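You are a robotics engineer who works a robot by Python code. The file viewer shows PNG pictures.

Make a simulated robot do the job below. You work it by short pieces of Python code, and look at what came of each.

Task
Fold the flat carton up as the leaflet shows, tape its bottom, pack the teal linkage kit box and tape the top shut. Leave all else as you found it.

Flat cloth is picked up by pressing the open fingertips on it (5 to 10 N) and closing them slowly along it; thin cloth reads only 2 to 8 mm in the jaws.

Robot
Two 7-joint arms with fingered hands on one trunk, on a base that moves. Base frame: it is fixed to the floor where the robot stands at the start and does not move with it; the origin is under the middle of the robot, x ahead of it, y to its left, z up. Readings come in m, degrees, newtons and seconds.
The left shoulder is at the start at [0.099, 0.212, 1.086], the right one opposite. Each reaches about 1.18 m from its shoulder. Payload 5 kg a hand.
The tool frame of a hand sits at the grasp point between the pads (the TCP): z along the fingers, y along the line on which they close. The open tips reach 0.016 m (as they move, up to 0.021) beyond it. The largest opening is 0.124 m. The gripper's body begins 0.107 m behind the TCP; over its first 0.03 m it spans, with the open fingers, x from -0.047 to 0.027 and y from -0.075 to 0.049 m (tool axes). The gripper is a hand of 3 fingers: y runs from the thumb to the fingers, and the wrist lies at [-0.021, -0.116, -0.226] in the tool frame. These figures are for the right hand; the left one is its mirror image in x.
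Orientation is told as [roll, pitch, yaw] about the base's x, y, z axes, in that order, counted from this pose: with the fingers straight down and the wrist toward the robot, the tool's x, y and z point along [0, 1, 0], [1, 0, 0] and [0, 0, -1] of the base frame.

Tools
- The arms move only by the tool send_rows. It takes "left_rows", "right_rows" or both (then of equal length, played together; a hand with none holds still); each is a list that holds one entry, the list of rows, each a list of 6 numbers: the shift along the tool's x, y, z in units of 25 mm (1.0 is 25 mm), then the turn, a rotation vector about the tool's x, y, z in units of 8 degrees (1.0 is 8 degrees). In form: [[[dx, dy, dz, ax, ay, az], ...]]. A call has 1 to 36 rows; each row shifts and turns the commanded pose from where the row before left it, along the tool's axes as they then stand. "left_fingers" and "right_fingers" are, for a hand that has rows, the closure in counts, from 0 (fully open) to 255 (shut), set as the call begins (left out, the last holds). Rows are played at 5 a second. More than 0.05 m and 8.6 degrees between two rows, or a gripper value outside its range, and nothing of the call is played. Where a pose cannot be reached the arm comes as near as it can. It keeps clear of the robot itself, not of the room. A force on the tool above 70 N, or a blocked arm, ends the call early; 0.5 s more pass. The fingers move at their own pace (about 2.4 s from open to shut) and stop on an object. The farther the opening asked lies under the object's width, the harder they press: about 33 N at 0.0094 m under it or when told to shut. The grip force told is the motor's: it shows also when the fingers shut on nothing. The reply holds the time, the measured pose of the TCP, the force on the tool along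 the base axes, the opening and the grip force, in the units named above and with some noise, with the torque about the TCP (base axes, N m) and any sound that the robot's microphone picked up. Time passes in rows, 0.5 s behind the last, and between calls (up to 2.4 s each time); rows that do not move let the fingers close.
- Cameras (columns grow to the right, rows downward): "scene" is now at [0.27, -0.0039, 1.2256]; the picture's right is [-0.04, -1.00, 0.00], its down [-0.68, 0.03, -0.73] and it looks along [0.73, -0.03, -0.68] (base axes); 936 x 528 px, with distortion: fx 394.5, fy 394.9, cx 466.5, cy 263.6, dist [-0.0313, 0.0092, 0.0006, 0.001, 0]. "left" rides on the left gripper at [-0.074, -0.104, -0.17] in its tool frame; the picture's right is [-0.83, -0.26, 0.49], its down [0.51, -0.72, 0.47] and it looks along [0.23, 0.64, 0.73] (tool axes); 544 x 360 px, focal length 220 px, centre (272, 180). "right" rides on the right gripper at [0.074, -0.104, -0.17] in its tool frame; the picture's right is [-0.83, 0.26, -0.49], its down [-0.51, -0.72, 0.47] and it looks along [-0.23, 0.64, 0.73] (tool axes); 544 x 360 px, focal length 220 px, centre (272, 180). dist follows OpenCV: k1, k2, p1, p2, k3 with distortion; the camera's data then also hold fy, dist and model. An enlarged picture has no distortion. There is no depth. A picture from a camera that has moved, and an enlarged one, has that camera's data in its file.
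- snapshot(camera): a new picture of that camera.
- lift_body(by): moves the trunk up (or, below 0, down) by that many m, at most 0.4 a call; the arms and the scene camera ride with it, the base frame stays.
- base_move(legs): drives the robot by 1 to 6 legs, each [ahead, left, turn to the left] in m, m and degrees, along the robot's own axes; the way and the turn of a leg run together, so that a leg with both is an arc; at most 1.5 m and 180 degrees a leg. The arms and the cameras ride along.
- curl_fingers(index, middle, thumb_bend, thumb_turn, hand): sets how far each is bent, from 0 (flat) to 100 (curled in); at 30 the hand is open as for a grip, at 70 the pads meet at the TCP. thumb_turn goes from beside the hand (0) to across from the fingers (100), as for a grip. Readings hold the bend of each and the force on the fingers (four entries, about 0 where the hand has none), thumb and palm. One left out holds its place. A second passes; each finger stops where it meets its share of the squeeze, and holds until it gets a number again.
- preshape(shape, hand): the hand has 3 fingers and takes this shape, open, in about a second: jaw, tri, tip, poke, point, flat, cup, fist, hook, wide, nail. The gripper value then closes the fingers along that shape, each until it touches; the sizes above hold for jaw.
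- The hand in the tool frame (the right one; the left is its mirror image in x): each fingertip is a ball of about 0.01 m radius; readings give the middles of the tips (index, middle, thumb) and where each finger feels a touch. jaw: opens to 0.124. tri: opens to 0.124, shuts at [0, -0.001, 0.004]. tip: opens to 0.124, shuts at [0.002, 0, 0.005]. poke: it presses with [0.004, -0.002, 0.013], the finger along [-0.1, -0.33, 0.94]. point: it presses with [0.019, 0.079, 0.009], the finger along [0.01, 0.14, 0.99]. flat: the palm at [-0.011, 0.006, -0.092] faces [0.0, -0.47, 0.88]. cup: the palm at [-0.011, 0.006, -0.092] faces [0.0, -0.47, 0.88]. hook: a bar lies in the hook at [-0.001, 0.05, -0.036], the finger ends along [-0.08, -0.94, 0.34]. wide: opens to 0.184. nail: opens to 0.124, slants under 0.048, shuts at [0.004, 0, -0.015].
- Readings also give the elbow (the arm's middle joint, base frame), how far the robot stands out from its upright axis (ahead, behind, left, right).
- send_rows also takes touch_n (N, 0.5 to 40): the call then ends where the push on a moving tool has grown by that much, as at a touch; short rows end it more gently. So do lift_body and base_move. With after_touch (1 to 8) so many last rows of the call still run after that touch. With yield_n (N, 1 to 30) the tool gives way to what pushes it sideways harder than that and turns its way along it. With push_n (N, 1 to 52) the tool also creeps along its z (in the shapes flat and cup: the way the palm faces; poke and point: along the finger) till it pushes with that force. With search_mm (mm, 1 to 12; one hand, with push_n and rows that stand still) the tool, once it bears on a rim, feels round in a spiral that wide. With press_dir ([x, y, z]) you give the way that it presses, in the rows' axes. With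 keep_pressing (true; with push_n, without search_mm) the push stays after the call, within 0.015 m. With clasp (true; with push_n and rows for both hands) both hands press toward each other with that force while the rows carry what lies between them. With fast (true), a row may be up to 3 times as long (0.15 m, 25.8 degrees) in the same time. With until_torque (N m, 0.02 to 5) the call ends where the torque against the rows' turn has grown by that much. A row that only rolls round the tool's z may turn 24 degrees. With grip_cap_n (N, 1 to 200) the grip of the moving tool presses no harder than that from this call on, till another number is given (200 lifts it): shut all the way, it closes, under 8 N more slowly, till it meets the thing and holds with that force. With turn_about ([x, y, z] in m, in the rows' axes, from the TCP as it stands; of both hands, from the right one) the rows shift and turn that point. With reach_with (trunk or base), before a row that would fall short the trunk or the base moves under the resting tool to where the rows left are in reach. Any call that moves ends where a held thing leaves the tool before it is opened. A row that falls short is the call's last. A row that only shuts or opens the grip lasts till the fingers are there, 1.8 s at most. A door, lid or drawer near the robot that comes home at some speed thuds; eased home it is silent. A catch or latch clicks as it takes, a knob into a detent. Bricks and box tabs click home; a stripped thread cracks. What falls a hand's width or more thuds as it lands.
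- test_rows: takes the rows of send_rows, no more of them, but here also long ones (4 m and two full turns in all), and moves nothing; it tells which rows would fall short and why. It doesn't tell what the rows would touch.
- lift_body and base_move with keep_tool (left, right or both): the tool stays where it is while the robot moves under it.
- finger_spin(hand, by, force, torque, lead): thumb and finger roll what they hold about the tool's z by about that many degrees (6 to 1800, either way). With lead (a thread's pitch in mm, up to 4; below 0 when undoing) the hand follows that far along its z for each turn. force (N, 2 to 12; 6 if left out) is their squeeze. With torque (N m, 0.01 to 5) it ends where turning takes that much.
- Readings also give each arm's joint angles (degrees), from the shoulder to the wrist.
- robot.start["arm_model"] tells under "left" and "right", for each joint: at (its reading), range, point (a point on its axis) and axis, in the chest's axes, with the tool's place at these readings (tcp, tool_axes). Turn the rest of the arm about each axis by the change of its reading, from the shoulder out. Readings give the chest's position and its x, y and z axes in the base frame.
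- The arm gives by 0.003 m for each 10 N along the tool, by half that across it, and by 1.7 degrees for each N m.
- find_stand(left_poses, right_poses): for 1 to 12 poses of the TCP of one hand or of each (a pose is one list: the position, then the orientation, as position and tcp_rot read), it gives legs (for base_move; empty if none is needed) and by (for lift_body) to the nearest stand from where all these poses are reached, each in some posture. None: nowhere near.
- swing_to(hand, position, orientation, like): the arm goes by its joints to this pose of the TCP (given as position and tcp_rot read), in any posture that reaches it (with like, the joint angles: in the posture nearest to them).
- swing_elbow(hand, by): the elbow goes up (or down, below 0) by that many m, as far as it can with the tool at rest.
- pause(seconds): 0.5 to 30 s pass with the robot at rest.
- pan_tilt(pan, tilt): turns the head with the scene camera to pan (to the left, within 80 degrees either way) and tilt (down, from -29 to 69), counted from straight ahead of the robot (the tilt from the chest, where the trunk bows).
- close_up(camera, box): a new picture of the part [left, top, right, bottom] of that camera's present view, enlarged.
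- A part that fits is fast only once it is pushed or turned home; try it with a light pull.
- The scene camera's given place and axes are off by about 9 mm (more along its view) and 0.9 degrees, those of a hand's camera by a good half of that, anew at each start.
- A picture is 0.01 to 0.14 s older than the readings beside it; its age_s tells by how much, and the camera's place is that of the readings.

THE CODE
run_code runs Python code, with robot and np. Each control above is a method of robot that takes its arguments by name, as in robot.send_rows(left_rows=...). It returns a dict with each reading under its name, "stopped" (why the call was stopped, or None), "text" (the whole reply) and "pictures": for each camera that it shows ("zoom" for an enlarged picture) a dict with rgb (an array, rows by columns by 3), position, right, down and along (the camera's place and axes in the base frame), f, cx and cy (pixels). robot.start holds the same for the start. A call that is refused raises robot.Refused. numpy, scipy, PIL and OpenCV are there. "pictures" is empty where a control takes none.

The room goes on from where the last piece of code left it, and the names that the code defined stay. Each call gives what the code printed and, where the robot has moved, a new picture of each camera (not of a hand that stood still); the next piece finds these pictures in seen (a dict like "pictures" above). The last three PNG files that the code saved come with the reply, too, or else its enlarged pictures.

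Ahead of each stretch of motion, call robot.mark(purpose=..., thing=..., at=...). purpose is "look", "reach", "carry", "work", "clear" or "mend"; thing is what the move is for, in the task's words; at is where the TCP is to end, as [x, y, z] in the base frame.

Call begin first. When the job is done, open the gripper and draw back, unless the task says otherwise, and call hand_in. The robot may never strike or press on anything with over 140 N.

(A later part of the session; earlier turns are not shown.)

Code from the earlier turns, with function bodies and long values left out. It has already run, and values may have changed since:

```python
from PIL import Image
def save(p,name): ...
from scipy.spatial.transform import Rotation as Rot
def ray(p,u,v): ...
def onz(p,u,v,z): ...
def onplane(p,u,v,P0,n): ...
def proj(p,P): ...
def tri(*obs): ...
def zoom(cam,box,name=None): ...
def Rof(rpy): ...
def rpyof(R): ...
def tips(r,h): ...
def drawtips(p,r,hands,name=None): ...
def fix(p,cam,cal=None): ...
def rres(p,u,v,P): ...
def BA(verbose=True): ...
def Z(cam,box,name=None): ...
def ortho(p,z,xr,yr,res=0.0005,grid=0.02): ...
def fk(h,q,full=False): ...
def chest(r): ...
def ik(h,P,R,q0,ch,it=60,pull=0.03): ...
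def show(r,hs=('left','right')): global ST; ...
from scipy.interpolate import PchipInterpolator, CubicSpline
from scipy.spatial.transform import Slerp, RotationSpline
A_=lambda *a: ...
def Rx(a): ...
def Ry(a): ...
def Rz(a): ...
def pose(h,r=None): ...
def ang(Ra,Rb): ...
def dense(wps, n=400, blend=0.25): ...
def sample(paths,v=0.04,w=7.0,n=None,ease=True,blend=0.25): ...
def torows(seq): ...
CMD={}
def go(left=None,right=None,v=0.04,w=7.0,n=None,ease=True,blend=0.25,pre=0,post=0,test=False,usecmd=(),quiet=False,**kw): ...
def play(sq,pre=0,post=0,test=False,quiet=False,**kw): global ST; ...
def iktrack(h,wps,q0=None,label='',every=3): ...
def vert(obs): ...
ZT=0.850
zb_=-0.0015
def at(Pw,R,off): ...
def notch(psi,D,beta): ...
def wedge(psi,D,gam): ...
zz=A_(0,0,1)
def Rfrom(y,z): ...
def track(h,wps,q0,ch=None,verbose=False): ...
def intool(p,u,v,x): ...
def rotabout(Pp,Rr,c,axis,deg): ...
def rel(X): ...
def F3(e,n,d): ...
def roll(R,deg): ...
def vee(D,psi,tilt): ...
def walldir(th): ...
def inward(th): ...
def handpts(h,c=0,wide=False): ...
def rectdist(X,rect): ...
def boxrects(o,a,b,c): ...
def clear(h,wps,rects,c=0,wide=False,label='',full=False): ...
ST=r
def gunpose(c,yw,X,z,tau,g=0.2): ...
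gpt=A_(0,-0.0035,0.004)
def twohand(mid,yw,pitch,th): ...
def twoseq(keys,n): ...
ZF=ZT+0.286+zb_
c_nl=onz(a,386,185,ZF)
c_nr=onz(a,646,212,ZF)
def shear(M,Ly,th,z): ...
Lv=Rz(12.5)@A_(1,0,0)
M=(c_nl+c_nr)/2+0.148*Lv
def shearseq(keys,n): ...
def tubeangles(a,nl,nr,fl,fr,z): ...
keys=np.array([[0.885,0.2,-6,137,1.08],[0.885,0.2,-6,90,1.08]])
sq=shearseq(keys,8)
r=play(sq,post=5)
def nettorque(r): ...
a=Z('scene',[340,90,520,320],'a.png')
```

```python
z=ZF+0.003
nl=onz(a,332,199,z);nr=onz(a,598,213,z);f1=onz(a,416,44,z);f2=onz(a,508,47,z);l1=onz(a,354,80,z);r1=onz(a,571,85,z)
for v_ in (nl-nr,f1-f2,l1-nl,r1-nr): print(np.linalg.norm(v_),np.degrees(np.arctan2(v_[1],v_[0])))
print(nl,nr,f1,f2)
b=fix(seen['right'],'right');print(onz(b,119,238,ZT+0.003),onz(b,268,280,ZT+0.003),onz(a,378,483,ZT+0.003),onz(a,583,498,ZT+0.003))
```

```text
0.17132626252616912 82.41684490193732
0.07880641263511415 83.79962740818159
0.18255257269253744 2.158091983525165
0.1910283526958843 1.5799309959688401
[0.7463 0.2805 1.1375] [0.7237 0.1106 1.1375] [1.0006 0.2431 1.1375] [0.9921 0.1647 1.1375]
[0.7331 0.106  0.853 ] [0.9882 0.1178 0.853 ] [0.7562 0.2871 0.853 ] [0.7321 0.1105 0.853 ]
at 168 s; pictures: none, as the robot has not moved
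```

```python
keys=np.array([[0.885,0.2,-6,90,1.08],[0.868,0.2,-10,156,1.081]])
sq=shearseq(keys,12)
r=play(sq,post=4);print(nettorque(r))
a=Z('scene',[300,80,560,350],'a.png')
keys=np.array([[0.868,0.2,-10,156,1.081],[0.885,0.2,-12,98,1.08]])
sq=shearseq(keys,10)
r=play(sq,post=4);print(nettorque(r))
b=Z('scene',[340,90,520,320],'b.png')
```

```text
16 rows
t 171.1 stopped: None
left [0.7932, 0.2495, 1.0831] [0.3, 0.1, -99.5] F [-0.3, 3.6, -0.4] M [-0.01, -0.05, 0.37] w 0.0002 g 33.3 ff [27.3, 3.0, 0.1, 0.0, 34.3, 0.0] q [86.1, 23.1, -38.5, 79.5, 86.8, -100.3, -53.0] elb [0.4926, 0.5583, 1.1038]
right [0.943, 0.1519, 1.0783] [0.3, 0.5, 80.4] F [-0.1, -4.1, -1.5] M [0.0, -0.06, 0.35] w 0.0 g 33.5 ff [16.8, 16.7, 0.0, 0.0, 37.6, 0.0] q [101.9, 15.2, -57.0, 48.4, 90.6, -82.0, -52.3] elb [0.5452, -0.1273, 1.2122]
left_mean force : [-1.27, 4.84, -0.19]
left_touch : [[-0.0121, 0.0023, 0.0036], [0.0121, -0.0049, 0.0007], [0.0001, -0.0049, 0.0032]]
right_mean force : [1.21, -4.66, -1.1]
right_touch : [[0.0079, -0.0042, 0.0033], [-0.017, 0.0045, 0.0036], [0.003, -0.0052, 0.0034]]
left joints allow a turn about the tool's z of : [120.0, -220.0]
right joints allow a turn about the tool's z of : [180.0, -20.0]
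(0.72, np.float64(-0.5905259999999997))
14 rows
t 174.0 stopped: None
left [0.8916, 0.2868, 1.0822] [0.0, -0.3, -101.7] F [1.0, 4.4, 0.2] M [-0.01, -0.08, 0.06] w 0.0004 g 32.9 ff [19.0, 8.5, 0.0, 0.0, 31.1, 0.0] q [95.7, 17.5, -40.7, 52.8, 85.6, -102.0, -71.0] elb [0.531, 0.5128, 1.1696]
right [0.8779, 0.1132, 1.0779] [0.5, 0.2, 78.0] F [0.5, -4.3, -0.9] M [-0.01, 0.02, -0.01] w 0.0 g 32.6 ff [24.0, 7.0, 0.0, 0.1, 34.5, 0.0] q [97.1, 26.5, -56.9, 69.1, 91.3, -80.6, -41.1] elb [0.5083, -0.2161, 1.1821]
left_mean force : [0.48, 3.25, -0.61]
left_touch : [[-0.0088, 0.0007, 0.004], [0.0159, -0.002, 0.0027], [0.0011, -0.0047, 0.0025]]
right_mean force : [-0.69, -3.48, -1.14]
right_touch : [[0.0088, -0.0022, 0.0051], [-0.0157, 0.0004, 0.0023], [0.0026, -0.0051, 0.0043]]
left joints allow a turn about the tool's z of : [30.0, -240.0]
right joints allow a turn about the tool's z of : [220.0, -70.0]
(0.049999999999999996, np.float64(-0.05545550000000021))
at 174 s; pictures: scene, right, left, a.png, b.png
```

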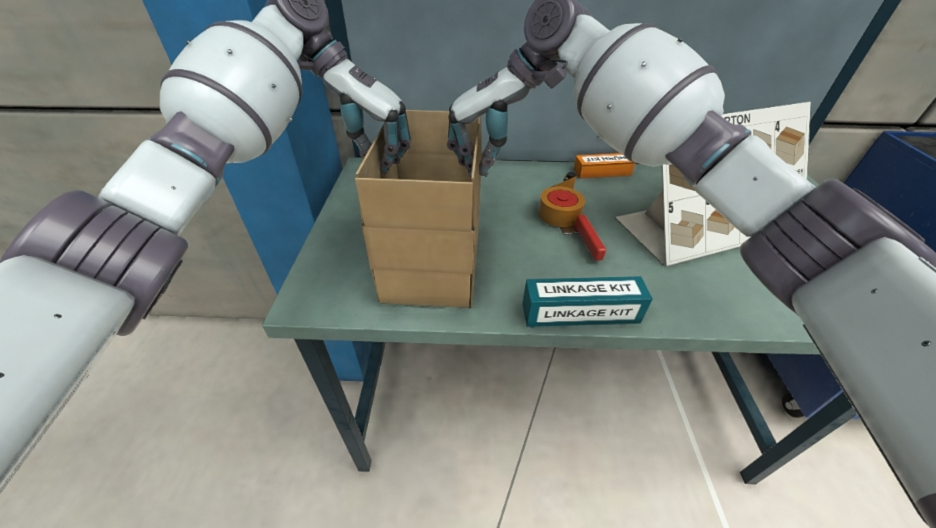

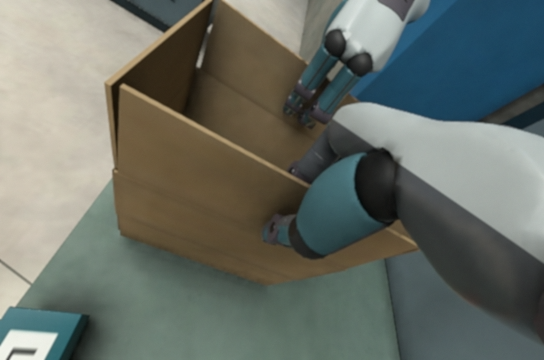

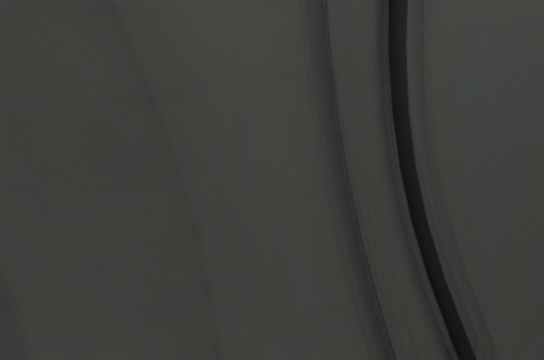

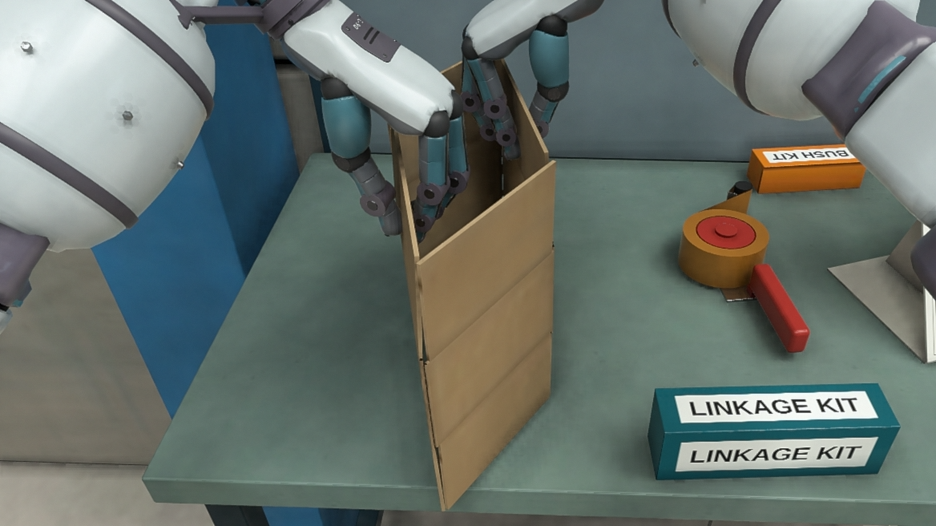

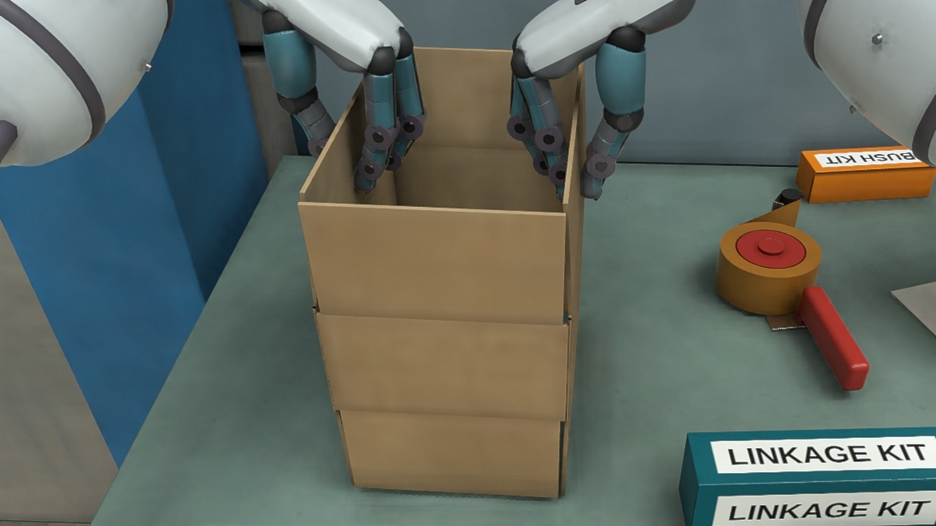

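```python
z=ZF+0.004
nl=onz(a,417,263,z);nr=onz(a,556,161,z);l1=onz(a,391,133,z);r1=onz(a,502,59,z)
for v_ in (nl-nr,l1-nl,r1-nr): print(np.linalg.norm(v_),np.degrees(np.arctan2(v_[1],v_[0])))
nl=onz(b,299,203,z);nr=onz(b,565,212,z);f1=onz(b,417,48,z);f2=onz(b,512,50,z);l1=onz(b,362,81,z);r1=onz(b,582,64,z);nl2=onz(b,302,193,z);nr2=onz(b,565,205,z)
for v_ in (nl-nr,f1-f2,l1-nl2,r1-nr2): print(np.linalg.norm(v_),np.degrees(np.arctan2(v_[1],v_[0])))
c=fix(seen['right'],'right');p1=onz(c,119,234,ZT+0.004);p2=onz(c,264,282,ZT+0.004);v_=p2-p1;print(p1,p2,np.degrees(np.arctan2(v_[1],v_[0])))
p3=onz(b,354,485,ZT+0.004);p4=onz(b,558,498,ZT+0.004);v_=p3-p4;print(p3,p4,np.degrees(np.arctan2(v_[1],v_[0])))
```

```text
0.1703380905124275 143.24548684344794
0.19274444787132824 10.641967261282966
0.2152989367986531 11.117712102974654
0.1709535038569071 84.44235069995251
0.08086620644499326 85.46445693170502
0.17410311397119344 -6.642873733155593
0.22353436034560406 -6.868779862664772
[0.7323 0.1274 0.854 ] [0.9814 0.1019 0.854 ] -5.847691201268358
[0.7547 0.3078 0.854 ] [0.733  0.1317 0.854 ] 82.96409086095827
at 174 s; pictures: none, as the robot has not moved
```

```python
Pl,Rl=CMD['left'];Pr,Rr=CMD['right']
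robot.mark(purpose='clear',thing='carton',at=list(Pr+[0,0,0.1]))
r=go(left=[(Pl-0.004*zz,Rl)],right=[(Pr-0.004*zz,Rr)],usecmd=['left','right'],n=2,quiet=True);print(r['left_force'],r['right_force'])
r=go(left=[(Pl+0.10*zz,Rl)],right=[(Pr+0.10*zz,Rr)],pre=4,v=0.03,left_fingers=170,right_fingers=170)
b=Z('scene',[340,90,520,320],'b.png')
```

```text
[0.1, 3.1, 0.3] [-0.9, -4.0, -0.7]
10 rows
t 178.6 stopped: None
left [0.8887, 0.2848, 1.1845] [0.2, 0.0, -102.4] F [1.0, 0.5, 0.0] M [-0.01, 0.0, 0.0] w 0.043 g 0.0 ff [0.0, 0.0, 0.1, 0.0, 0.0, 0.0] q [102.9, 15.9, -38.9, 50.1, 86.4, -107.5, -68.2] elb [0.5406, 0.4987, 1.2317]
right [0.8791, 0.114, 1.1835] [-0.2, 0.2, 78.0] F [-0.2, 0.3, 0.0] M [0.0, 0.0, 0.02] w 0.0408 g 0.0 ff [0.1, 0.1, 0.0, 0.0, 0.0, 0.0] q [104.2, 25.0, -55.1, 67.2, 93.1, -86.4, -38.4] elb [0.5225, -0.2055, 1.2365]
left joints allow a turn about the tool's z of : [20.0, -230.0]
right joints allow a turn about the tool's z of : [200.0, -60.0]
at 179 s; pictures: scene, right, left, b.png
```

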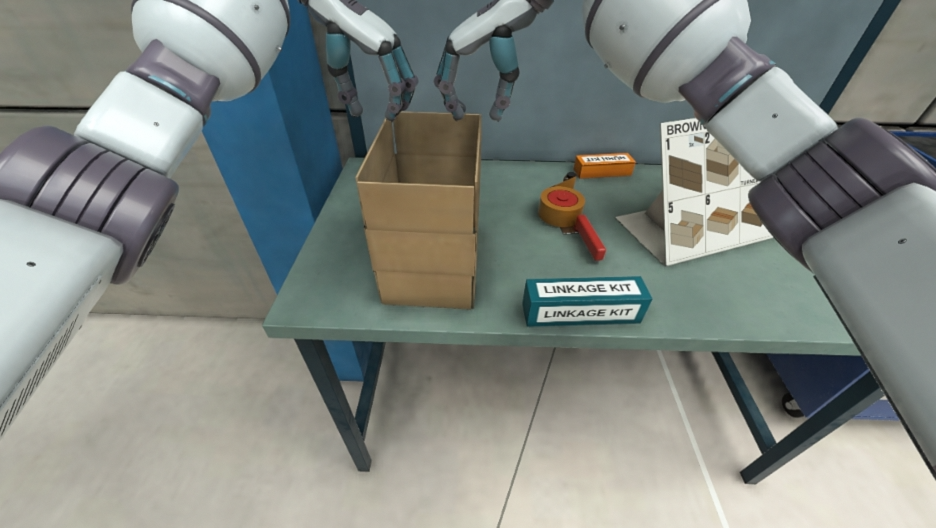

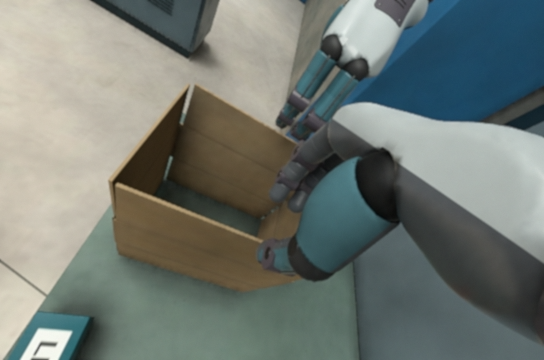

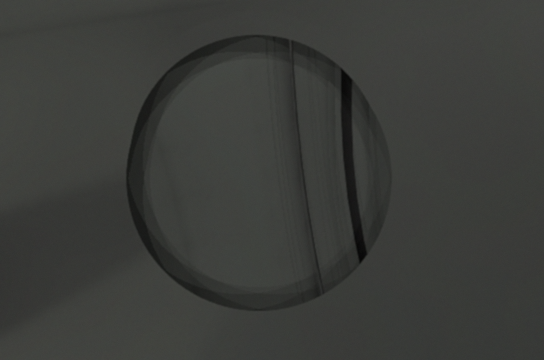

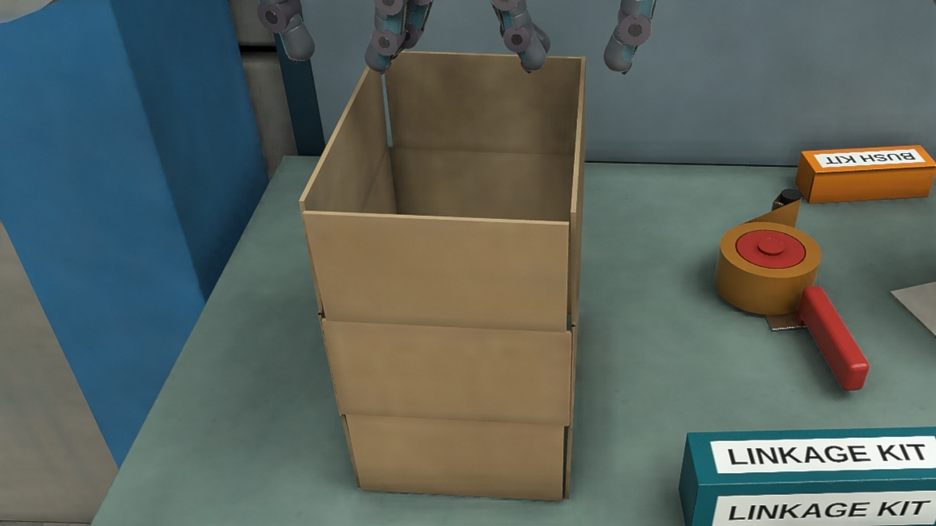

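```python
zt=ZT+0.281+zb_
print('W top',onz(b,303,211,zt),onz(b,569,223,zt),onz(b,400,53,zt),onz(b,581,57,zt))
print('L top',onz(b,301,201,zt+0.004),onz(b,573,209,zt+0.004),onz(b,583,57,zt+0.004))
h1=onz(b,322,319,ZT+0.19+zb_);h2=onz(b,571,332,ZT+0.19+zb_);print('hinge near',h1,h2)
h3=onz(b,393,148,ZT+0.19+zb_);h4=onz(b,572,154,ZT+0.19+zb_);print('hinge far',h3,h4)
print('lower hinge',onz(b,339,414,ZT+0.09+zb_),onz(b,570,426,ZT+0.09+zb_))
b1=onz(b,360,489,ZT+zb_+0.002);b2=onz(b,564,500,ZT+zb_+0.002);print('bottom',b1,b2)
c=Z('right',[90,70,320,300],'c.png')
for v_ in (h1-h2,h3-h4,h3-h1,h4-h2,b1-b2): print(np.linalg.norm(v_),np.degrees(np.arctan2(v_[1],v_[0])))
```

```text
W top [0.7485 0.3012 1.1295] [0.7281 0.1282 1.1295] [1.007  0.2582 1.1295] [0.9942 0.1017 1.1295]
L top [0.7544 0.3027 1.1335] [0.7385 0.125  1.1335] [0.9843 0.1008 1.1335]
hinge near [0.7511 0.3043 1.0385] [0.7295 0.1247 1.0385]
hinge far [1.0108 0.2747 1.0385] [0.9939 0.1074 1.0385]
lower hinge [0.7558 0.3079 0.9385] [0.735  0.1229 0.9385]
bottom [0.753  0.3029 0.8505] [0.7335 0.1263 0.8505]
0.18082340047071496 83.14620192577014
0.16816820064942756 84.2255980825613
0.2614139379004289 -6.4933235041690995
0.26496447102066106 -3.753637035302087
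0.1776454412013894 83.69794217028203
at 179 s; pictures: c.png
```

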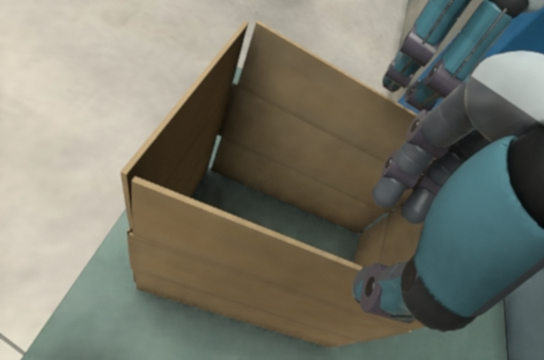

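```python
def setbox(cx,cy,yw,ztop):
    global BC,BX,BU,BZT,BYAW
    BC=A_(cx,cy,0);BYAW=yw;BX=Rz(yw)@A_(1,0,0);BU=Rz(yw)@A_(0,1,0);BZT=ztop
def B(X,U,h): return BC+X*BX+U*BU+(BZT+h)*zz
setbox(0.870,0.2015,-6,1.04)
def shortfold(h,phi,rho=0.068,gap=0.0):
    s=-1 if h=='left' else 1
    f=np.radians(phi);off=0.011+0.0125*abs(np.cos(f))+gap
    inw=rho*np.sin(f)-off*np.cos(f);up=rho*np.cos(f)+off*np.sin(f)
    R=Rfrom(-BU if h=='left' else BU,-zz)
    return at(B(s*(0.13-inw),0.012*s,up),R,A_(0.0035 if h=='left' else -0.0035,0,0.005))
robot.mark(purpose='reach',thing='short bottom flaps',at=list(shortfold('right',0)[0]))
r=robot.base_move(legs=[[0.14,0,0]],keep_tool='left');show(r);print(r['robot x, y, heading'])
W={}
for h in ('left','right'):
    p0=shortfold(h,0,gap=0.018)
    W[h]=[(p0[0]+0.055*zz,p0[1]),p0]
go(left=W['left']+[shortfold('left',p) for p in range(0,131,13)],right=W['right']+[shortfold('right',p) for p in range(0,131,13)],test=True)
b=Z('scene',[320,110,560,400],'b.png')
```

```text
t 182.1 stopped: None
left [0.8896, 0.286, 1.1856] [0.3, 0.0, -102.3] F [0.1, 0.4, 0.9] M [0.02, -0.01, -0.01] w 0.043 g 0.0 ff [0.0, 0.1, 0.1, 0.0, 0.1, 0.0] q [90.4, 26.1, -34.3, 85.4, 93.7, -108.0, -47.5] elb [0.6356, 0.5847, 1.1391]
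right [1.0182, 0.1154, 1.1836] [-0.2, 0.2, 78.0] F [0.6, 0.3, -0.2] M [-0.01, 0.01, -0.01] w 0.0408 g 0.2 ff [0.1, 0.0, 0.0, 0.0, 0.0, 0.0] q [104.3, 25.0, -55.1, 67.0, 93.1, -86.4, -38.4] elb [0.6679, -0.2029, 1.2358]
[0.1583, 0.1801, -0.1]
14 rows: every row is in reach
left fingertips at the last pose, as now bent (base frame): [[0.79, 0.168, 1.009], [0.813, 0.166, 1.01], [0.804, 0.228, 1.011]]
right fingertips at the last pose, as now bent (base frame): [[0.929, 0.238, 1.011], [0.953, 0.237, 1.011], [0.932, 0.177, 1.013]]
at 182 s; pictures: scene, right, b.png
```

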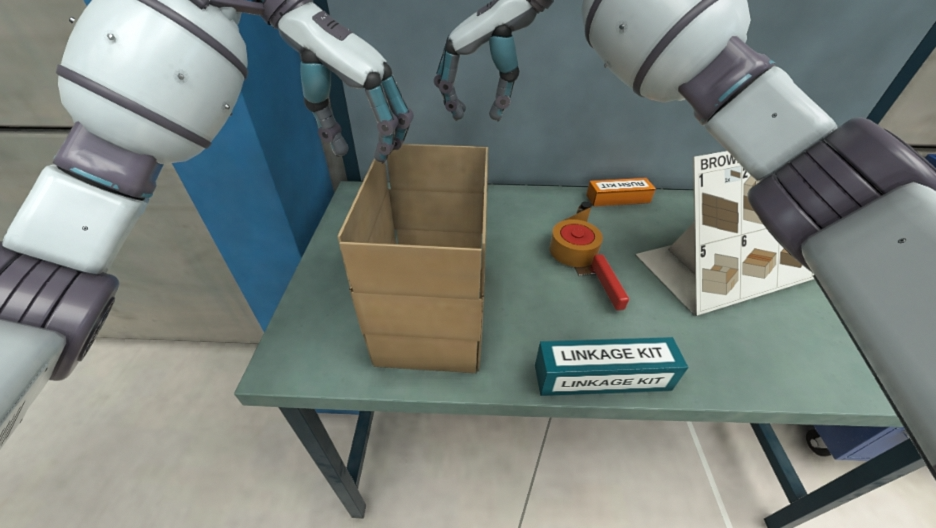

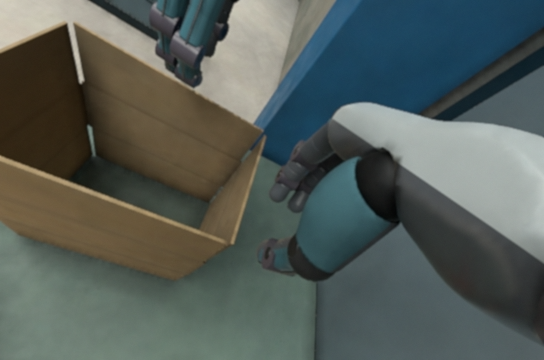

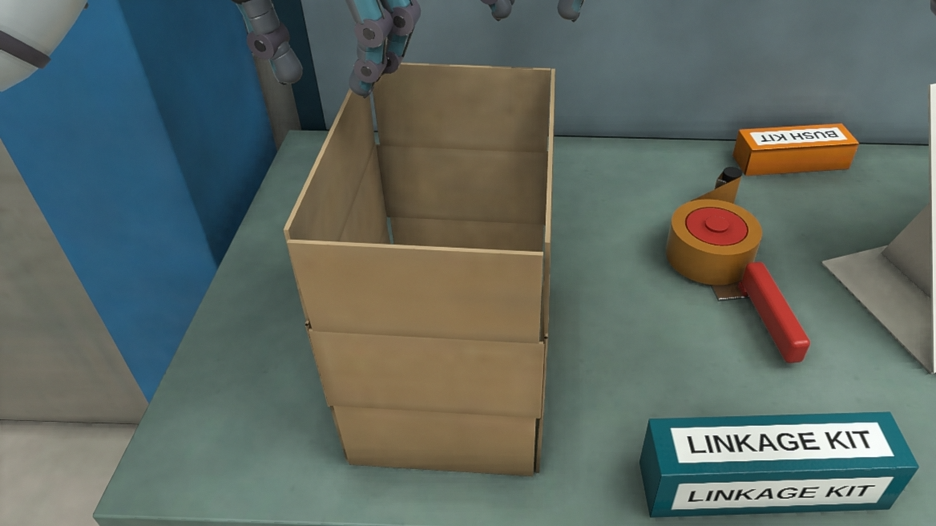

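```python
ims=[Z('scene',bx) for bx in ([325,222,365,262],[465,230,505,270],[465,130,505,170],[375,128,415,168])]
Image.fromarray(np.hstack([p['rgb'][:,300:640] for p in ims]).astype(np.uint8)).save('a.png')
c=Z('right',[200,105,300,255],'b.png');c2=Z('right',[40,5,120,100],'c.png')
```

```text
at 182 s; pictures: a.png, b.png, c.png
```

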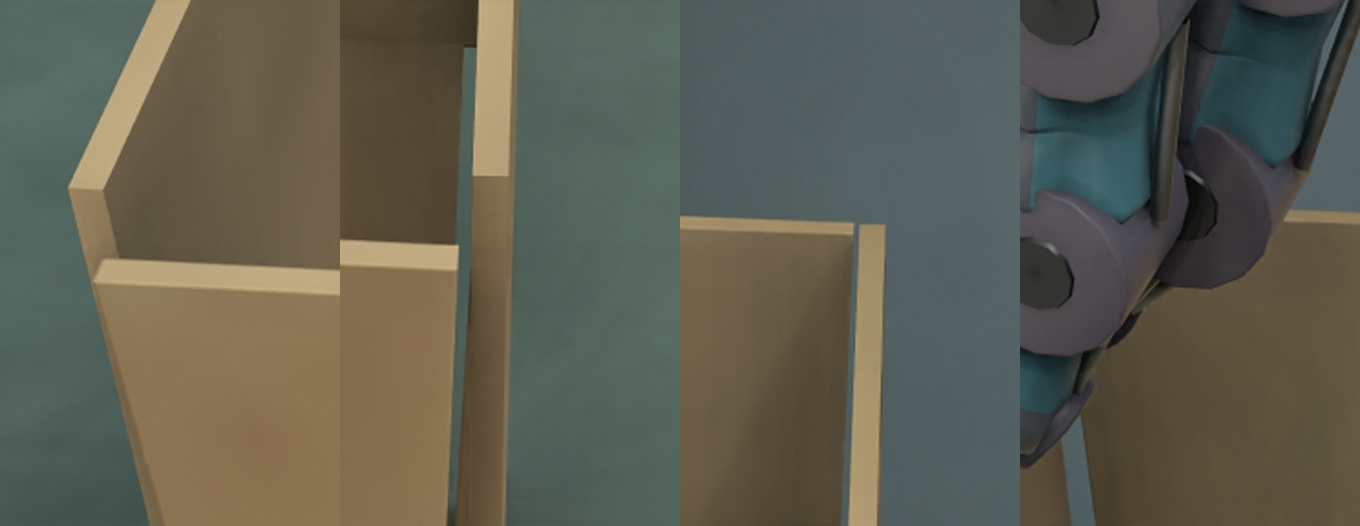

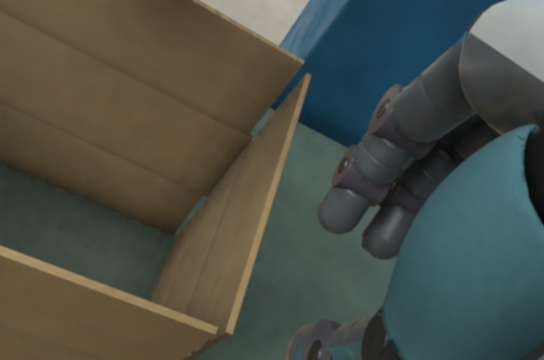

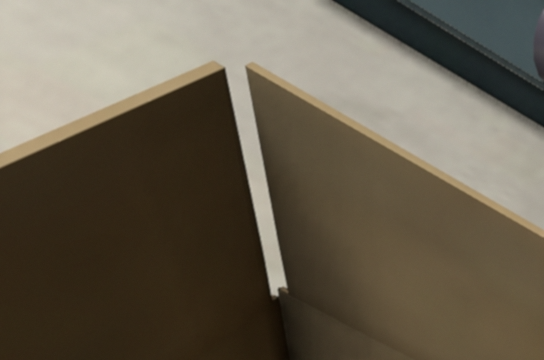

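```python
r=go(left=W['left'],right=W['right'],left_fingers=255,right_fingers=255,quiet=True)
robot.mark(purpose='work',thing='short bottom flaps',at=list(shortfold('right',128)[0]))
r=go(left=[shortfold('left',p) for p in range(0,51,10)],right=[shortfold('right',p) for p in range(0,51,10)],v=0.012,post=2,usecmd=['left','right'])
b=Z('scene',[320,110,560,400],'b.png')
```

```text
12 rows
t 187.0 stopped: None
left [0.775, 0.2005, 1.1025] [0.0, 0.2, -96.0] F [-3.3, -0.8, 1.7] M [0.03, 0.03, 0.01] w 0.0001 g 33.5 ff [0.0, 0.1, 0.0, 0.0, 0.0, 0.0] q [83.1, 31.8, -44.1, 108.7, 91.8, -91.9, -28.8] elb [0.5947, 0.6224, 1.092]
right [0.9593, 0.2055, 1.1057] [-0.3, -0.1, 83.9] F [4.1, 0.5, 1.8] M [0.02, -0.03, -0.04] w 0.0 g 32.7 ff [0.0, 0.0, 0.0, 0.0, 0.1, 0.0] q [97.6, 23.5, -57.8, 78.6, 91.0, -80.8, -34.4] elb [0.6629, -0.1931, 1.1836]
left_mean force : [-3.94, 0.3, 2.51]
right_mean force : [4.36, 0.25, 1.97]
left joints allow a turn about the tool's z of : [100.0, -210.0]
right joints allow a turn about the tool's z of : [60.0, -120.0]
at 187 s; pictures: scene, right, left, b.png
```

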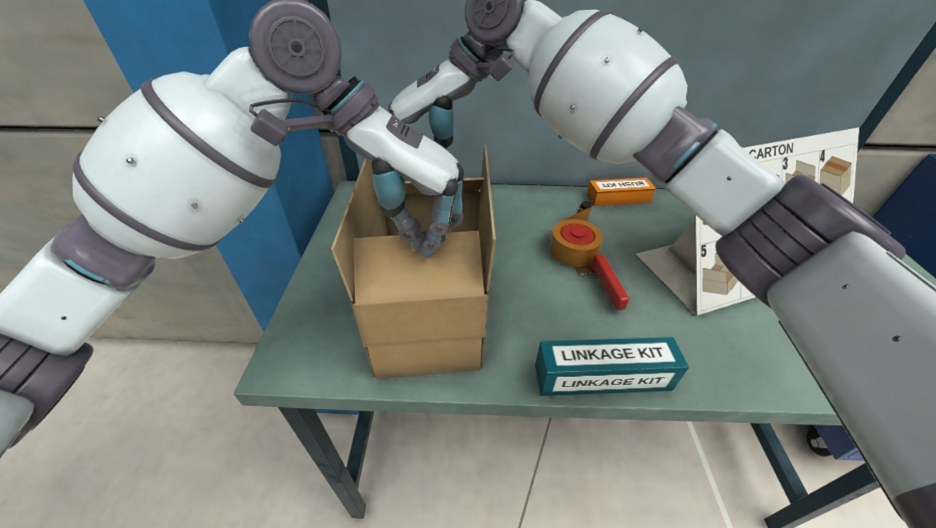

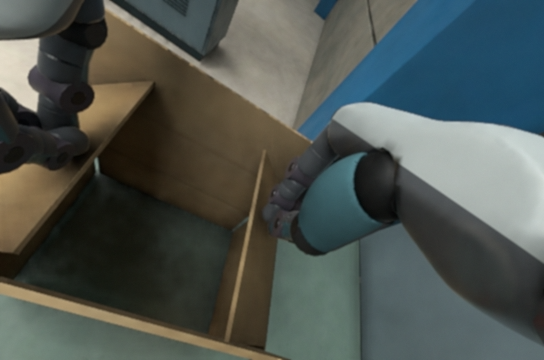

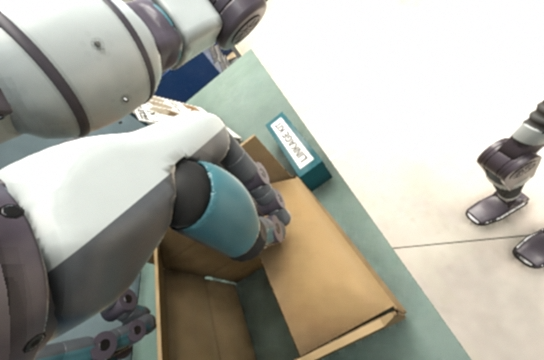

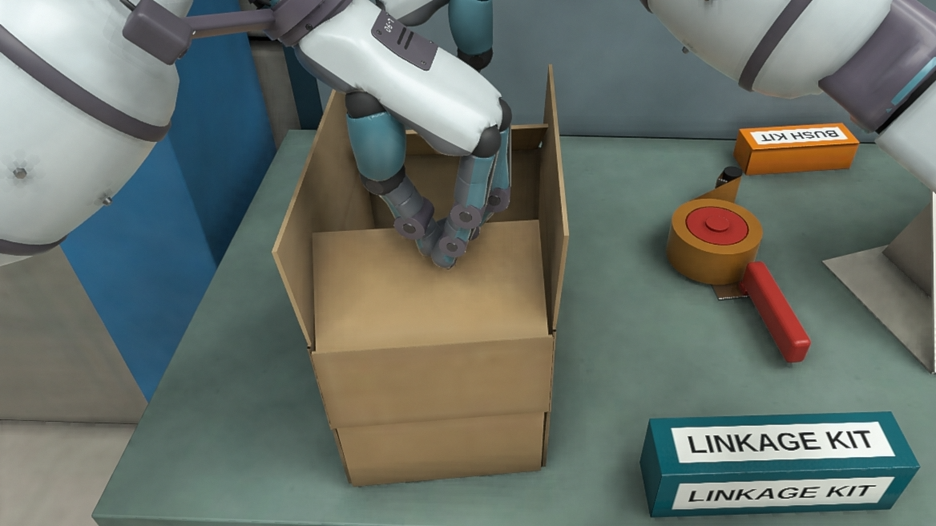

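```python
zh=1.04+zb_
h1=onz(b,311,352,zh);h2=onz(b,553,336,zh);b1=onz(b,352,486,ZT+0.001);b2=onz(b,541,470,ZT+0.001)
print(h1,h2,b1,b2)
ang2=lambda v: round(float(np.degrees(np.arctan2(v[1],v[0]))),1)
print(ang2(h1-h2),ang2(b1-b2))
zt=1.133+zb_
r1=onz(b,567,234,zt);r2=onz(b,550,66,zt);l1=onz(b,273,250,zt);l2=onz(b,331,92,zt);print(r1,r2,ang2(r2-r1),l1,l2,ang2(l2-l1))
f1=onz(b,313,233,1.04+0.058);f2=onz(b,539,221,1.04+0.058);print(f1,f2,ang2(f1-f2))
c=Z('right',[0,30,330,360],'c.png');l=Z('left',[140,120,420,360],'a.png')
```

```text
[0.7273 0.2986 1.0385] [0.7365 0.1175 1.0385] [0.728  0.2963 0.851 ] [0.7377 0.1207 0.851 ]
92.9 93.2
[0.7451 0.1112 1.1315] [0.994  0.1029 1.1315] -1.9 [0.7354 0.3074 1.1315] [0.9498 0.3004 1.1315] -1.9
[0.7939 0.297  1.098 ] [0.8025 0.1254 1.098 ] 92.9
at 187 s; pictures: c.png, a.png
```

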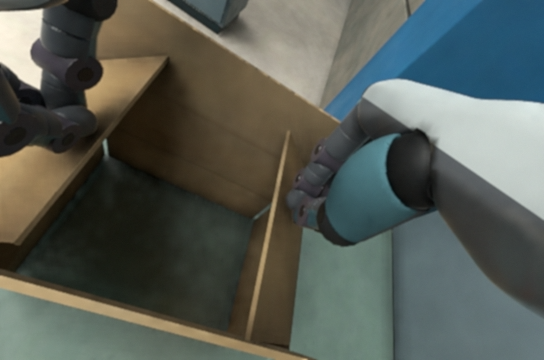

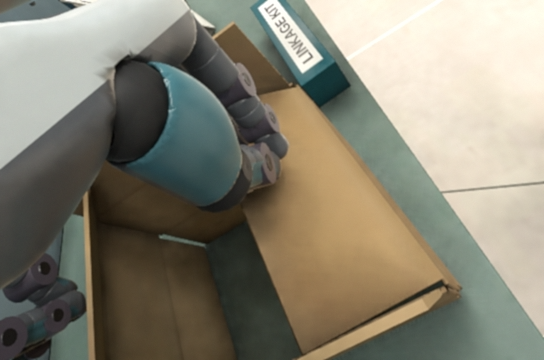

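```python
setbox(0.865,0.2036,0.3,1.04)
def shortfold(h,phi,rho=0.068,gap=0.0,uo=0.007):
    s=-1 if h=='left' else 1
    f=np.radians(phi);off=0.011+0.0125*abs(np.cos(f))+gap
    inw=rho*np.sin(f)-off*np.cos(f);up=rho*np.cos(f)+off*np.sin(f)
    R=Rfrom(-BU if h=='left' else BU,-zz)
    return at(B(s*(0.13-inw),uo*s,up),R,A_(0.0035 if h=='left' else -0.0035,0,0.005))
ph=[62,74,86,98]
r=go(left=[shortfold('left',p) for p in ph],right=[shortfold('right',p) for p in ph],v=0.010,post=2,usecmd=['left','right'])
b=Z('scene',[320,110,560,400],'b.png')
```

```text
12 rows
t 189.6 stopped: None
left [0.8015, 0.1964, 1.0487] [-0.1, 0.2, -89.7] F [-0.1, -1.3, 5.3] M [-0.03, 0.06, 0.02] w 0.0001 g 32.8 ff [0.0, 0.0, 0.0, 0.1, 0.0, 0.0] q [79.3, 32.0, -45.7, 106.7, 85.6, -87.1, -28.0] elb [0.581, 0.6253, 1.0681]
right [0.9227, 0.2124, 1.051] [0.3, -0.1, 90.2] F [0.6, 0.0, 2.4] M [0.0, 0.0, 0.0] w 0.0 g 33.4 ff [0.0, 0.0, 0.1, 0.0, 0.0, 0.0] q [92.6, 24.5, -58.1, 82.9, 91.3, -80.5, -38.7] elb [0.6478, -0.2021, 1.1418]
left_mean force : [-0.75, -0.51, 3.65]
right_mean force : [0.47, -0.27, 2.67]
left joints allow a turn about the tool's z of : [80.0, -140.0]
right joints allow a turn about the tool's z of : [70.0, -130.0]
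at 190 s; pictures: scene, right, left, b.png
```

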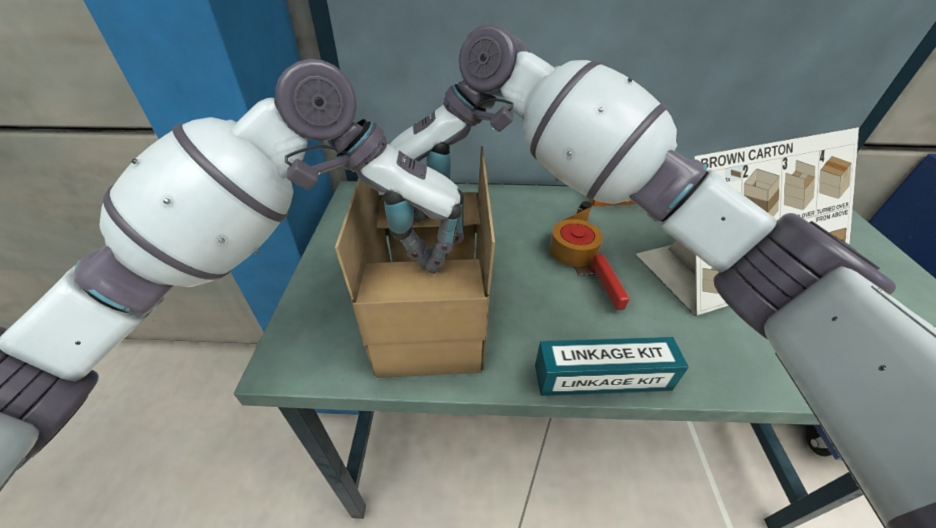

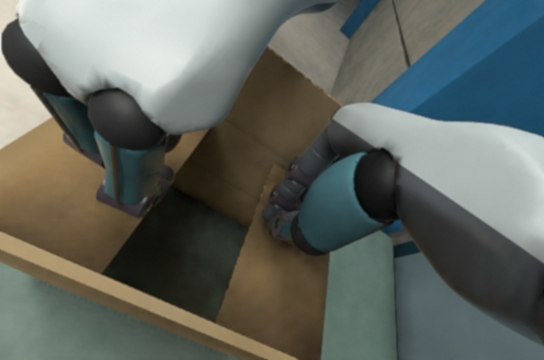

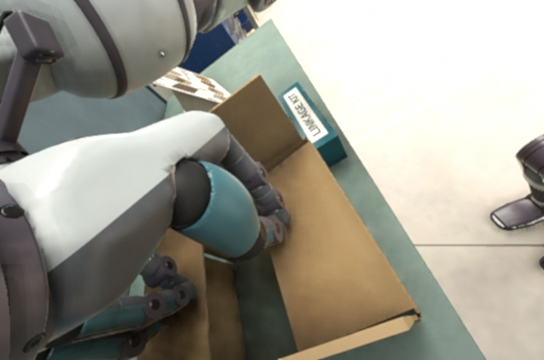

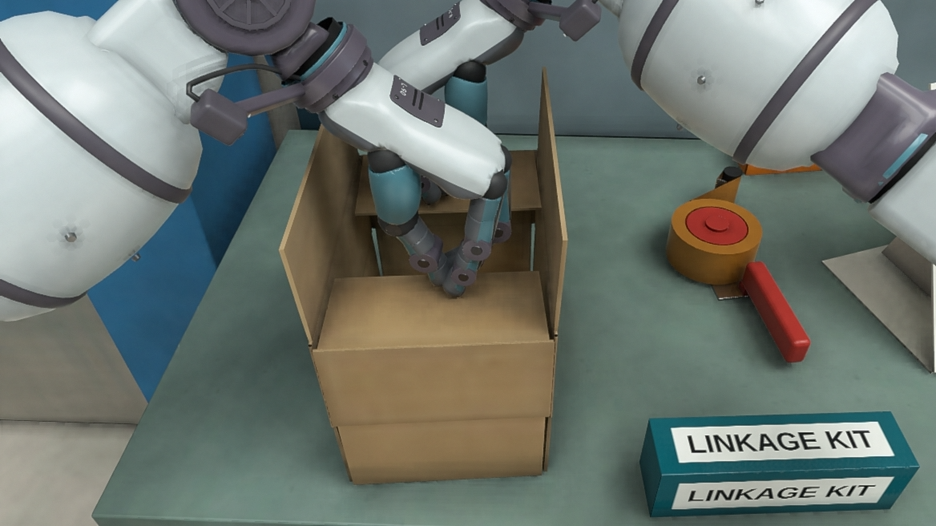

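```python
ph=[108,118,129]
r=go(left=[shortfold('left',p) for p in ph],right=[shortfold('right',p) for p in ph],v=0.010,post=3,usecmd=['left','right'])
robot.mark(purpose='clear',thing='short bottom flaps',at=list(B(0.06,0,0.12)))
up=lambda h:[shortfold(h,110,rho=0.064),shortfold(h,88,rho=0.066),(shortfold(h,88,rho=0.066)[0]+0.075*zz,shortfold(h,88)[1])]
r=go(left=up('left'),right=up('right'),v=0.025,post=1,usecmd=['left','right'])
b=Z('scene',[320,110,560,400],'b.png')
```

```text
9 rows
t 191.5 stopped: None
left [0.7982, 0.1975, 1.0173] [0.0, 0.2, -89.7] F [0.5, 0.7, 2.4] M [0.0, 0.03, -0.02] w 0.0001 g 33.2 ff [0.0, 0.0, 0.0, 0.0, 0.0, 0.0] q [76.7, 32.6, -46.4, 107.1, 83.9, -85.3, -29.3] elb [0.571, 0.6271, 1.0543]
right [0.9275, 0.2127, 1.0194] [0.0, -0.1, 90.3] F [-1.8, -0.9, 3.6] M [-0.04, -0.06, 0.01] w 0.0 g 33.3 ff [0.1, 0.1, 0.0, 0.0, 0.0, 0.0] q [90.5, 24.4, -58.6, 82.3, 89.8, -78.9, -40.5] elb [0.6422, -0.1991, 1.1278]
left_mean force : [0.62, -0.05, 2.75]
right_mean force : [-1.0, -0.45, 3.75]
left joints allow a turn about the tool's z of : [80.0, -140.0]
right joints allow a turn about the tool's z of : [70.0, -130.0]
8 rows
t 193.4 stopped: None
left [0.7985, 0.198, 1.1311] [0.0, 0.3, -89.7] F [0.7, 0.4, -0.1] M [0.01, 0.0, 0.0] w 0.0001 g 33.7 ff [0.0, 0.0, 0.0, 0.1, 0.0, 0.0] q [85.5, 30.6, -43.3, 106.5, 89.7, -92.1, -23.5] elb [0.6078, 0.6131, 1.1102]
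right [0.9279, 0.2119, 1.136] [0.2, -0.1, 90.1] F [0.0, 0.2, 1.0] M [-0.01, -0.02, -0.04] w 0.0 g 32.8 ff [0.0, 0.0, 0.1, 0.0, 0.0, 0.0] q [98.2, 23.4, -56.3, 81.4, 94.0, -84.9, -36.2] elb [0.6618, -0.1956, 1.1883]
left joints allow a turn about the tool's z of : [80.0, -150.0]
right joints allow a turn about the tool's z of : [70.0, -120.0]
at 193 s; pictures: scene, right, left, b.png
```

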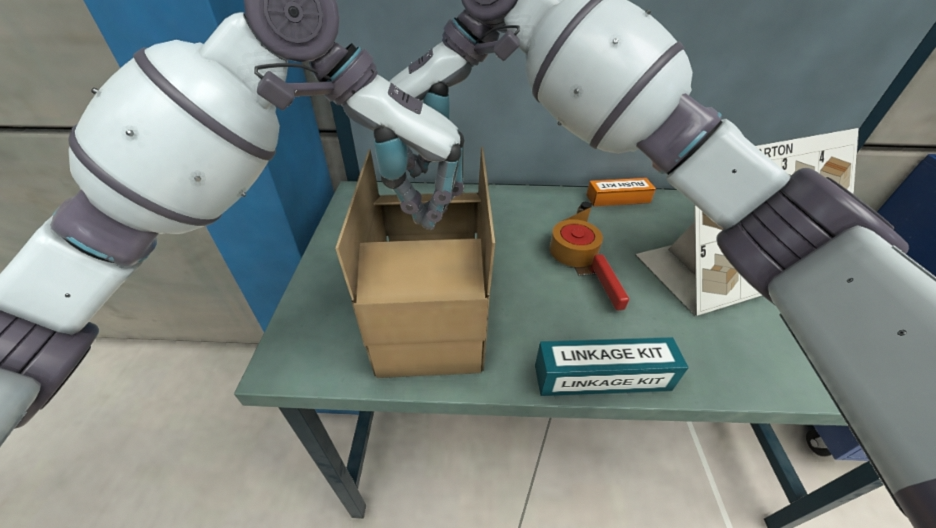

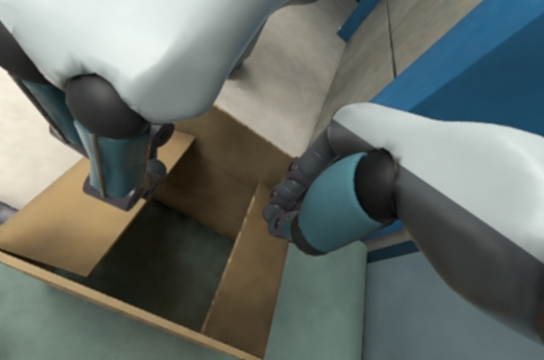

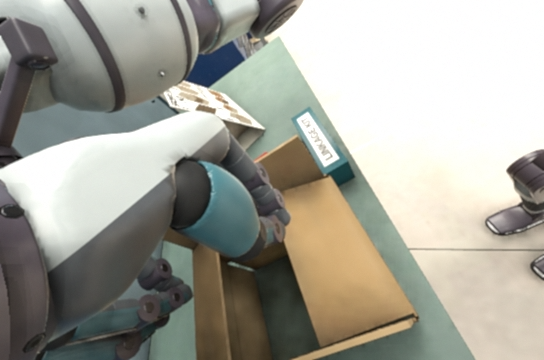

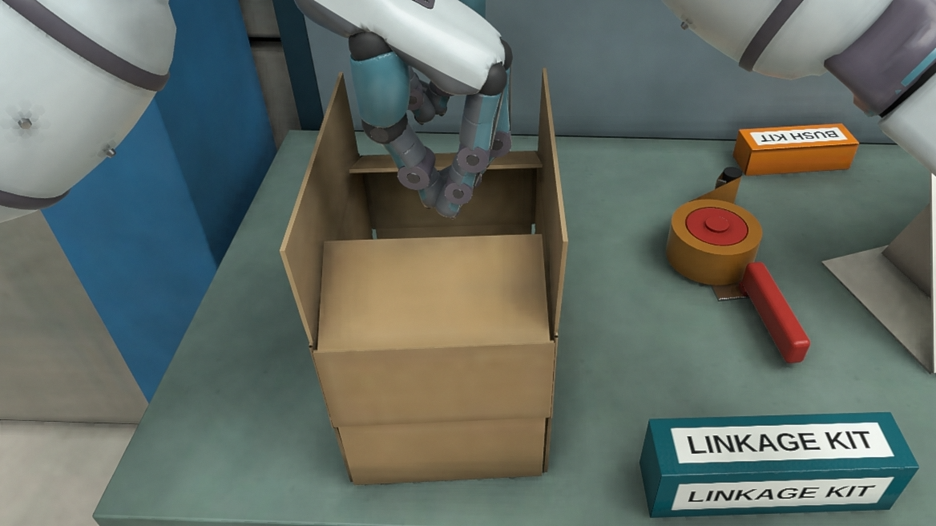

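```python
def flapangle(p,u,v,hinge,axis,inw,Lf=0.09):
    best=None
    for phi in np.arange(-30,140,0.5):
        f=np.radians(phi);E=hinge+Lf*(np.sin(f)*inw+np.cos(f)*zz)
        o,d=ray(p,u,v);n=np.cross(d,axis);n/=np.linalg.norm(n);e=abs((E-o)@n)
        if best is None or e<best[0]: best=(e,phi)
        if e<0.0004: print('  cand',phi,end='')
    print();return best
print(flapangle(b,433,237,B(-0.132,0,zb_),BU,BX),flapangle(b,510,166,B(0.128,0,zb_),BU,-BX))
h1=onz(b,313,351,zh);h2=onz(b,553,340,zh);print(h1,h2,ang2(h1-h2))
r1=onz(b,566,241,zt);r2=onz(b,545,69,zt);l1=onz(b,281,250,zt);l2=onz(b,342,74,zt);print(r1,r2,ang2(r2-r1),l1,l2,ang2(l2-l1))
```

```text
cand 12.0  cand 12.5  cand 13.0  cand 66.0  cand 66.5
  cand 65.0
(np.float64(6.537975373779921e-06), np.float64(12.5)) (np.float64(0.00011669731233349901), np.float64(65.0))
[0.7289 0.2977 1.0385] [0.7331 0.1177 1.0385] 91.3
[0.7388 0.1124 1.1315] [0.99   0.1078 1.1315] -1.1 [0.7363 0.3027 1.1315] [0.9855 0.2958 1.1315] -1.6
at 193 s; pictures: none, as the robot has not moved
```

```python
setbox(0.8625,0.2045,-0.5,1.04)
GR=A_(1.1433,-0.1605,0);GH=A_(1.0344,-0.1122,0)
ga=A_(0.9743-0.8525,-0.1446+0.1571,0);ga/=np.linalg.norm(ga);gb=A_(-ga[1],ga[0],0)
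print('gun yaw',ang2(ga),'roll',(GH-GR)@ga,(GH-GR)@gb,'blade',(A_(1.1278,-0.137,0)-GR)@ga,(A_(1.1278,-0.137,0)-GR)@gb)
ra,rb=(GH-GR)@ga,(GH-GR)@gb
def gunframe(tau):
    t=np.radians(tau);return -(np.cos(t)*zz-np.sin(t)*BX),np.cos(t)*BX+np.sin(t)*zz
def gunpose(X,h,tau,ga_=65,U=0):
    a_,b_=gunframe(tau);g=np.radians(ga_)
    return (B(X,U,h)+ra*a_+rb*b_,Rfrom(np.cos(g)*a_+np.sin(g)*b_,BU))
for g in (65,90):
  for zt_ in (1.04,0.955):
    BZT=zt_
    gp0=(GH+0.875*zz,Rof([0,0,6+g]))
    Q=track('right',[gp0,(gp0[0]+0.2*zz,gp0[1]),gunpose(0.16,0.05,-20,g),gunpose(0.144,-0.055,-25,g),gunpose(0.144,0.0,-20,g),gunpose(0.12,0.016,5,g),gunpose(-0.12,0.016,35,g),gunpose(-0.144,0,62,g),gunpose(-0.144,-0.055,62,g),gunpose(-0.144,-0.055,25,g)],ST['right_joint angles'])
    for nm,p in dict(far=gunpose(0.144,-0.055,-25,g),near=gunpose(-0.144,-0.055,62,g)).items(): print('  ',g,zt_,nm,p[0].round(3),'wrist',(p[0]+p[1]@A_(-0.021,-0.116,-0.226)).round(3))
BZT=1.04
```

```text
gun yaw 5.9 roll -0.10340000698284596 0.0591653492844199 blade -0.013019874073120464 0.02495962497955623
right err 0.000 margin [70. 44. 91.  7. 59. 30. 81.] q0 [ 83.  37. -52.  58.  93. -73. -63.] qN [ 31.  32. -22. 132.  56. -32.  75.] elb [ 0.58 -0.29  1.1 ] [ 0.31 -0.27  0.88]
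   65 1.04 far [1.104 0.202 1.054] wrist [ 1.011 -0.023  1.129]
   65 1.04 near [0.655 0.206 1.086] wrist [ 0.573 -0.019  0.999]
right err 0.000 margin [72. 42. 87. 13. 60. 31. 88.] q0 [ 83.  37. -52.  58.  93. -73. -63.] qN [ 26.  33. -26. 126.  65. -23.  60.] elb [ 0.58 -0.29  1.1 ] [ 0.27 -0.28  0.88]
   65 0.955 far [1.104 0.202 0.969] wrist [ 1.011 -0.023  1.044]
   65 0.955 near [0.655 0.206 1.001] wrist [ 0.573 -0.019  0.914]
right err 0.000 margin [65. 29. 84. 14. 48. 16. 81.] q0 [ 90.  29. -58.  41.  99. -88. -91.] qN [ 25.  20. -15. 126.  87. -30.  18.] elb [ 0.63 -0.24  1.14] [ 0.27 -0.19  0.83]
   90 1.04 far [1.104 0.202 1.054] wrist [ 0.988 -0.023  1.084]
   90 1.04 near [0.655 0.206 1.086] wrist [ 0.617 -0.019  0.974]
right err 0.000 margin [66. 26. 84. 21. 44. 17. 81.] q0 [ 90.  29. -58.  41.  99. -88. -91.] qN [ 19.  14. -11. 119.  99. -36.  -3.] elb [ 0.63 -0.24  1.14] [ 0.23 -0.14  0.82]
   90 0.955 far [1.104 0.202 0.969] wrist [ 0.988 -0.023  0.999]
   90 0.955 near [0.655 0.206 1.001] wrist [ 0.617 -0.019  0.889]
at 193 s; pictures: none, as the robot has not moved
```

```python
CL=np.array([[0.010,0.005,0.009],[0.030,-0.004,0.011],[0.048,-0.032,0.012],[-0.011,0.004,0.0095],[-0.026,-0.018,0.012]])
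def longfold(h,al,X=-0.04,lean=35,gap=0.0,rho=None):
    s=1 if h=='left' else -1;inw=-s*BU;l=np.radians(lean);f=np.radians(al)
    y=np.cos(l)*inw+np.sin(l)*zz;z=np.sin(l)*inw-np.cos(l)*zz
    t=np.sin(f)*inw+np.cos(f)*zz;n=-np.cos(f)*inw+np.sin(f)*zz
    rho=rho or np.interp(al,[0,45,90],[0.055,0.053,0.047])
    sup=max(-(c[0]*y+c[1]*z)@n+c[2] for c in CL if rho+(c[0]*y+c[1]*z)@t<0.097)
    return (B(X,s*0.09,0.003)+rho*t+(sup+0.0015+gap)*n,Rfrom(y,z))
W={}
for h in ('left','right'):
    P,R=pose(h);p0=longfold(h,0,gap=0.016);s=1 if h=='left' else -1
    W[h]=[(P+0.035*zz,R),(p0[0]+0.07*zz-s*0.01*BU,Slerp([0,1],Rot.from_matrix([R,p0[1]]))(0.85).as_matrix()),p0]
def walls(al=0,short=66):
    R_=[]
    for s in (1,-1):
        f=np.radians(al);R_.append((B(-0.127,s*0.09,0.003),0.254*BX,0.09*(np.cos(f)*zz-s*np.sin(f)*BU)))
        R_.append((B(-0.13,s*0.09,0),0.26*BX,(ZT-BZT)*zz));R_.append((B(s*0.13,-0.09,0),0.18*BU,(ZT-BZT)*zz))
        f=np.radians(short);R_.append((B(s*0.13,-0.087,0),0.174*BU,0.088*(np.cos(f)*zz-s*np.sin(f)*BX)))
    return R_
for h in W: clear(h,[pose(h)]+W[h],walls(),c=255,label=h,full=True)
go(left=W['left']+[longfold('left',a) for a in range(0,91,15)],right=W['right']+[longfold('right',a) for a in range(0,91,15)],test=True);
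```

```text
left 33(2) 44(2) 50(1) 56(1) 62(11) 51(11) 41(11) 31(10) 23(10) 18(10) 20(10) 25(5) 30(0) 37(0) 32(0) 26(1) 19(1) 16(1) 17(1)
right 36(7) 45(6) 52(6) 58(6) 66(11) 57(11) 49(11) 41(10) 33(10) 26(10) 21(10) 20(10) 23(10) 27(5) 31(5) 37(5) 32(5) 26(6) 19(6) 16(6) 17(1)
13 rows: every row is in reach
left fingertips at the last pose, as now bent (base frame): [[0.813, 0.241, 1.063], [0.837, 0.244, 1.062], [0.823, 0.25, 1.06]]
right fingertips at the last pose, as now bent (base frame): [[0.813, 0.168, 1.061], [0.837, 0.164, 1.061], [0.823, 0.159, 1.058]]
at 193 s; pictures: scene
```

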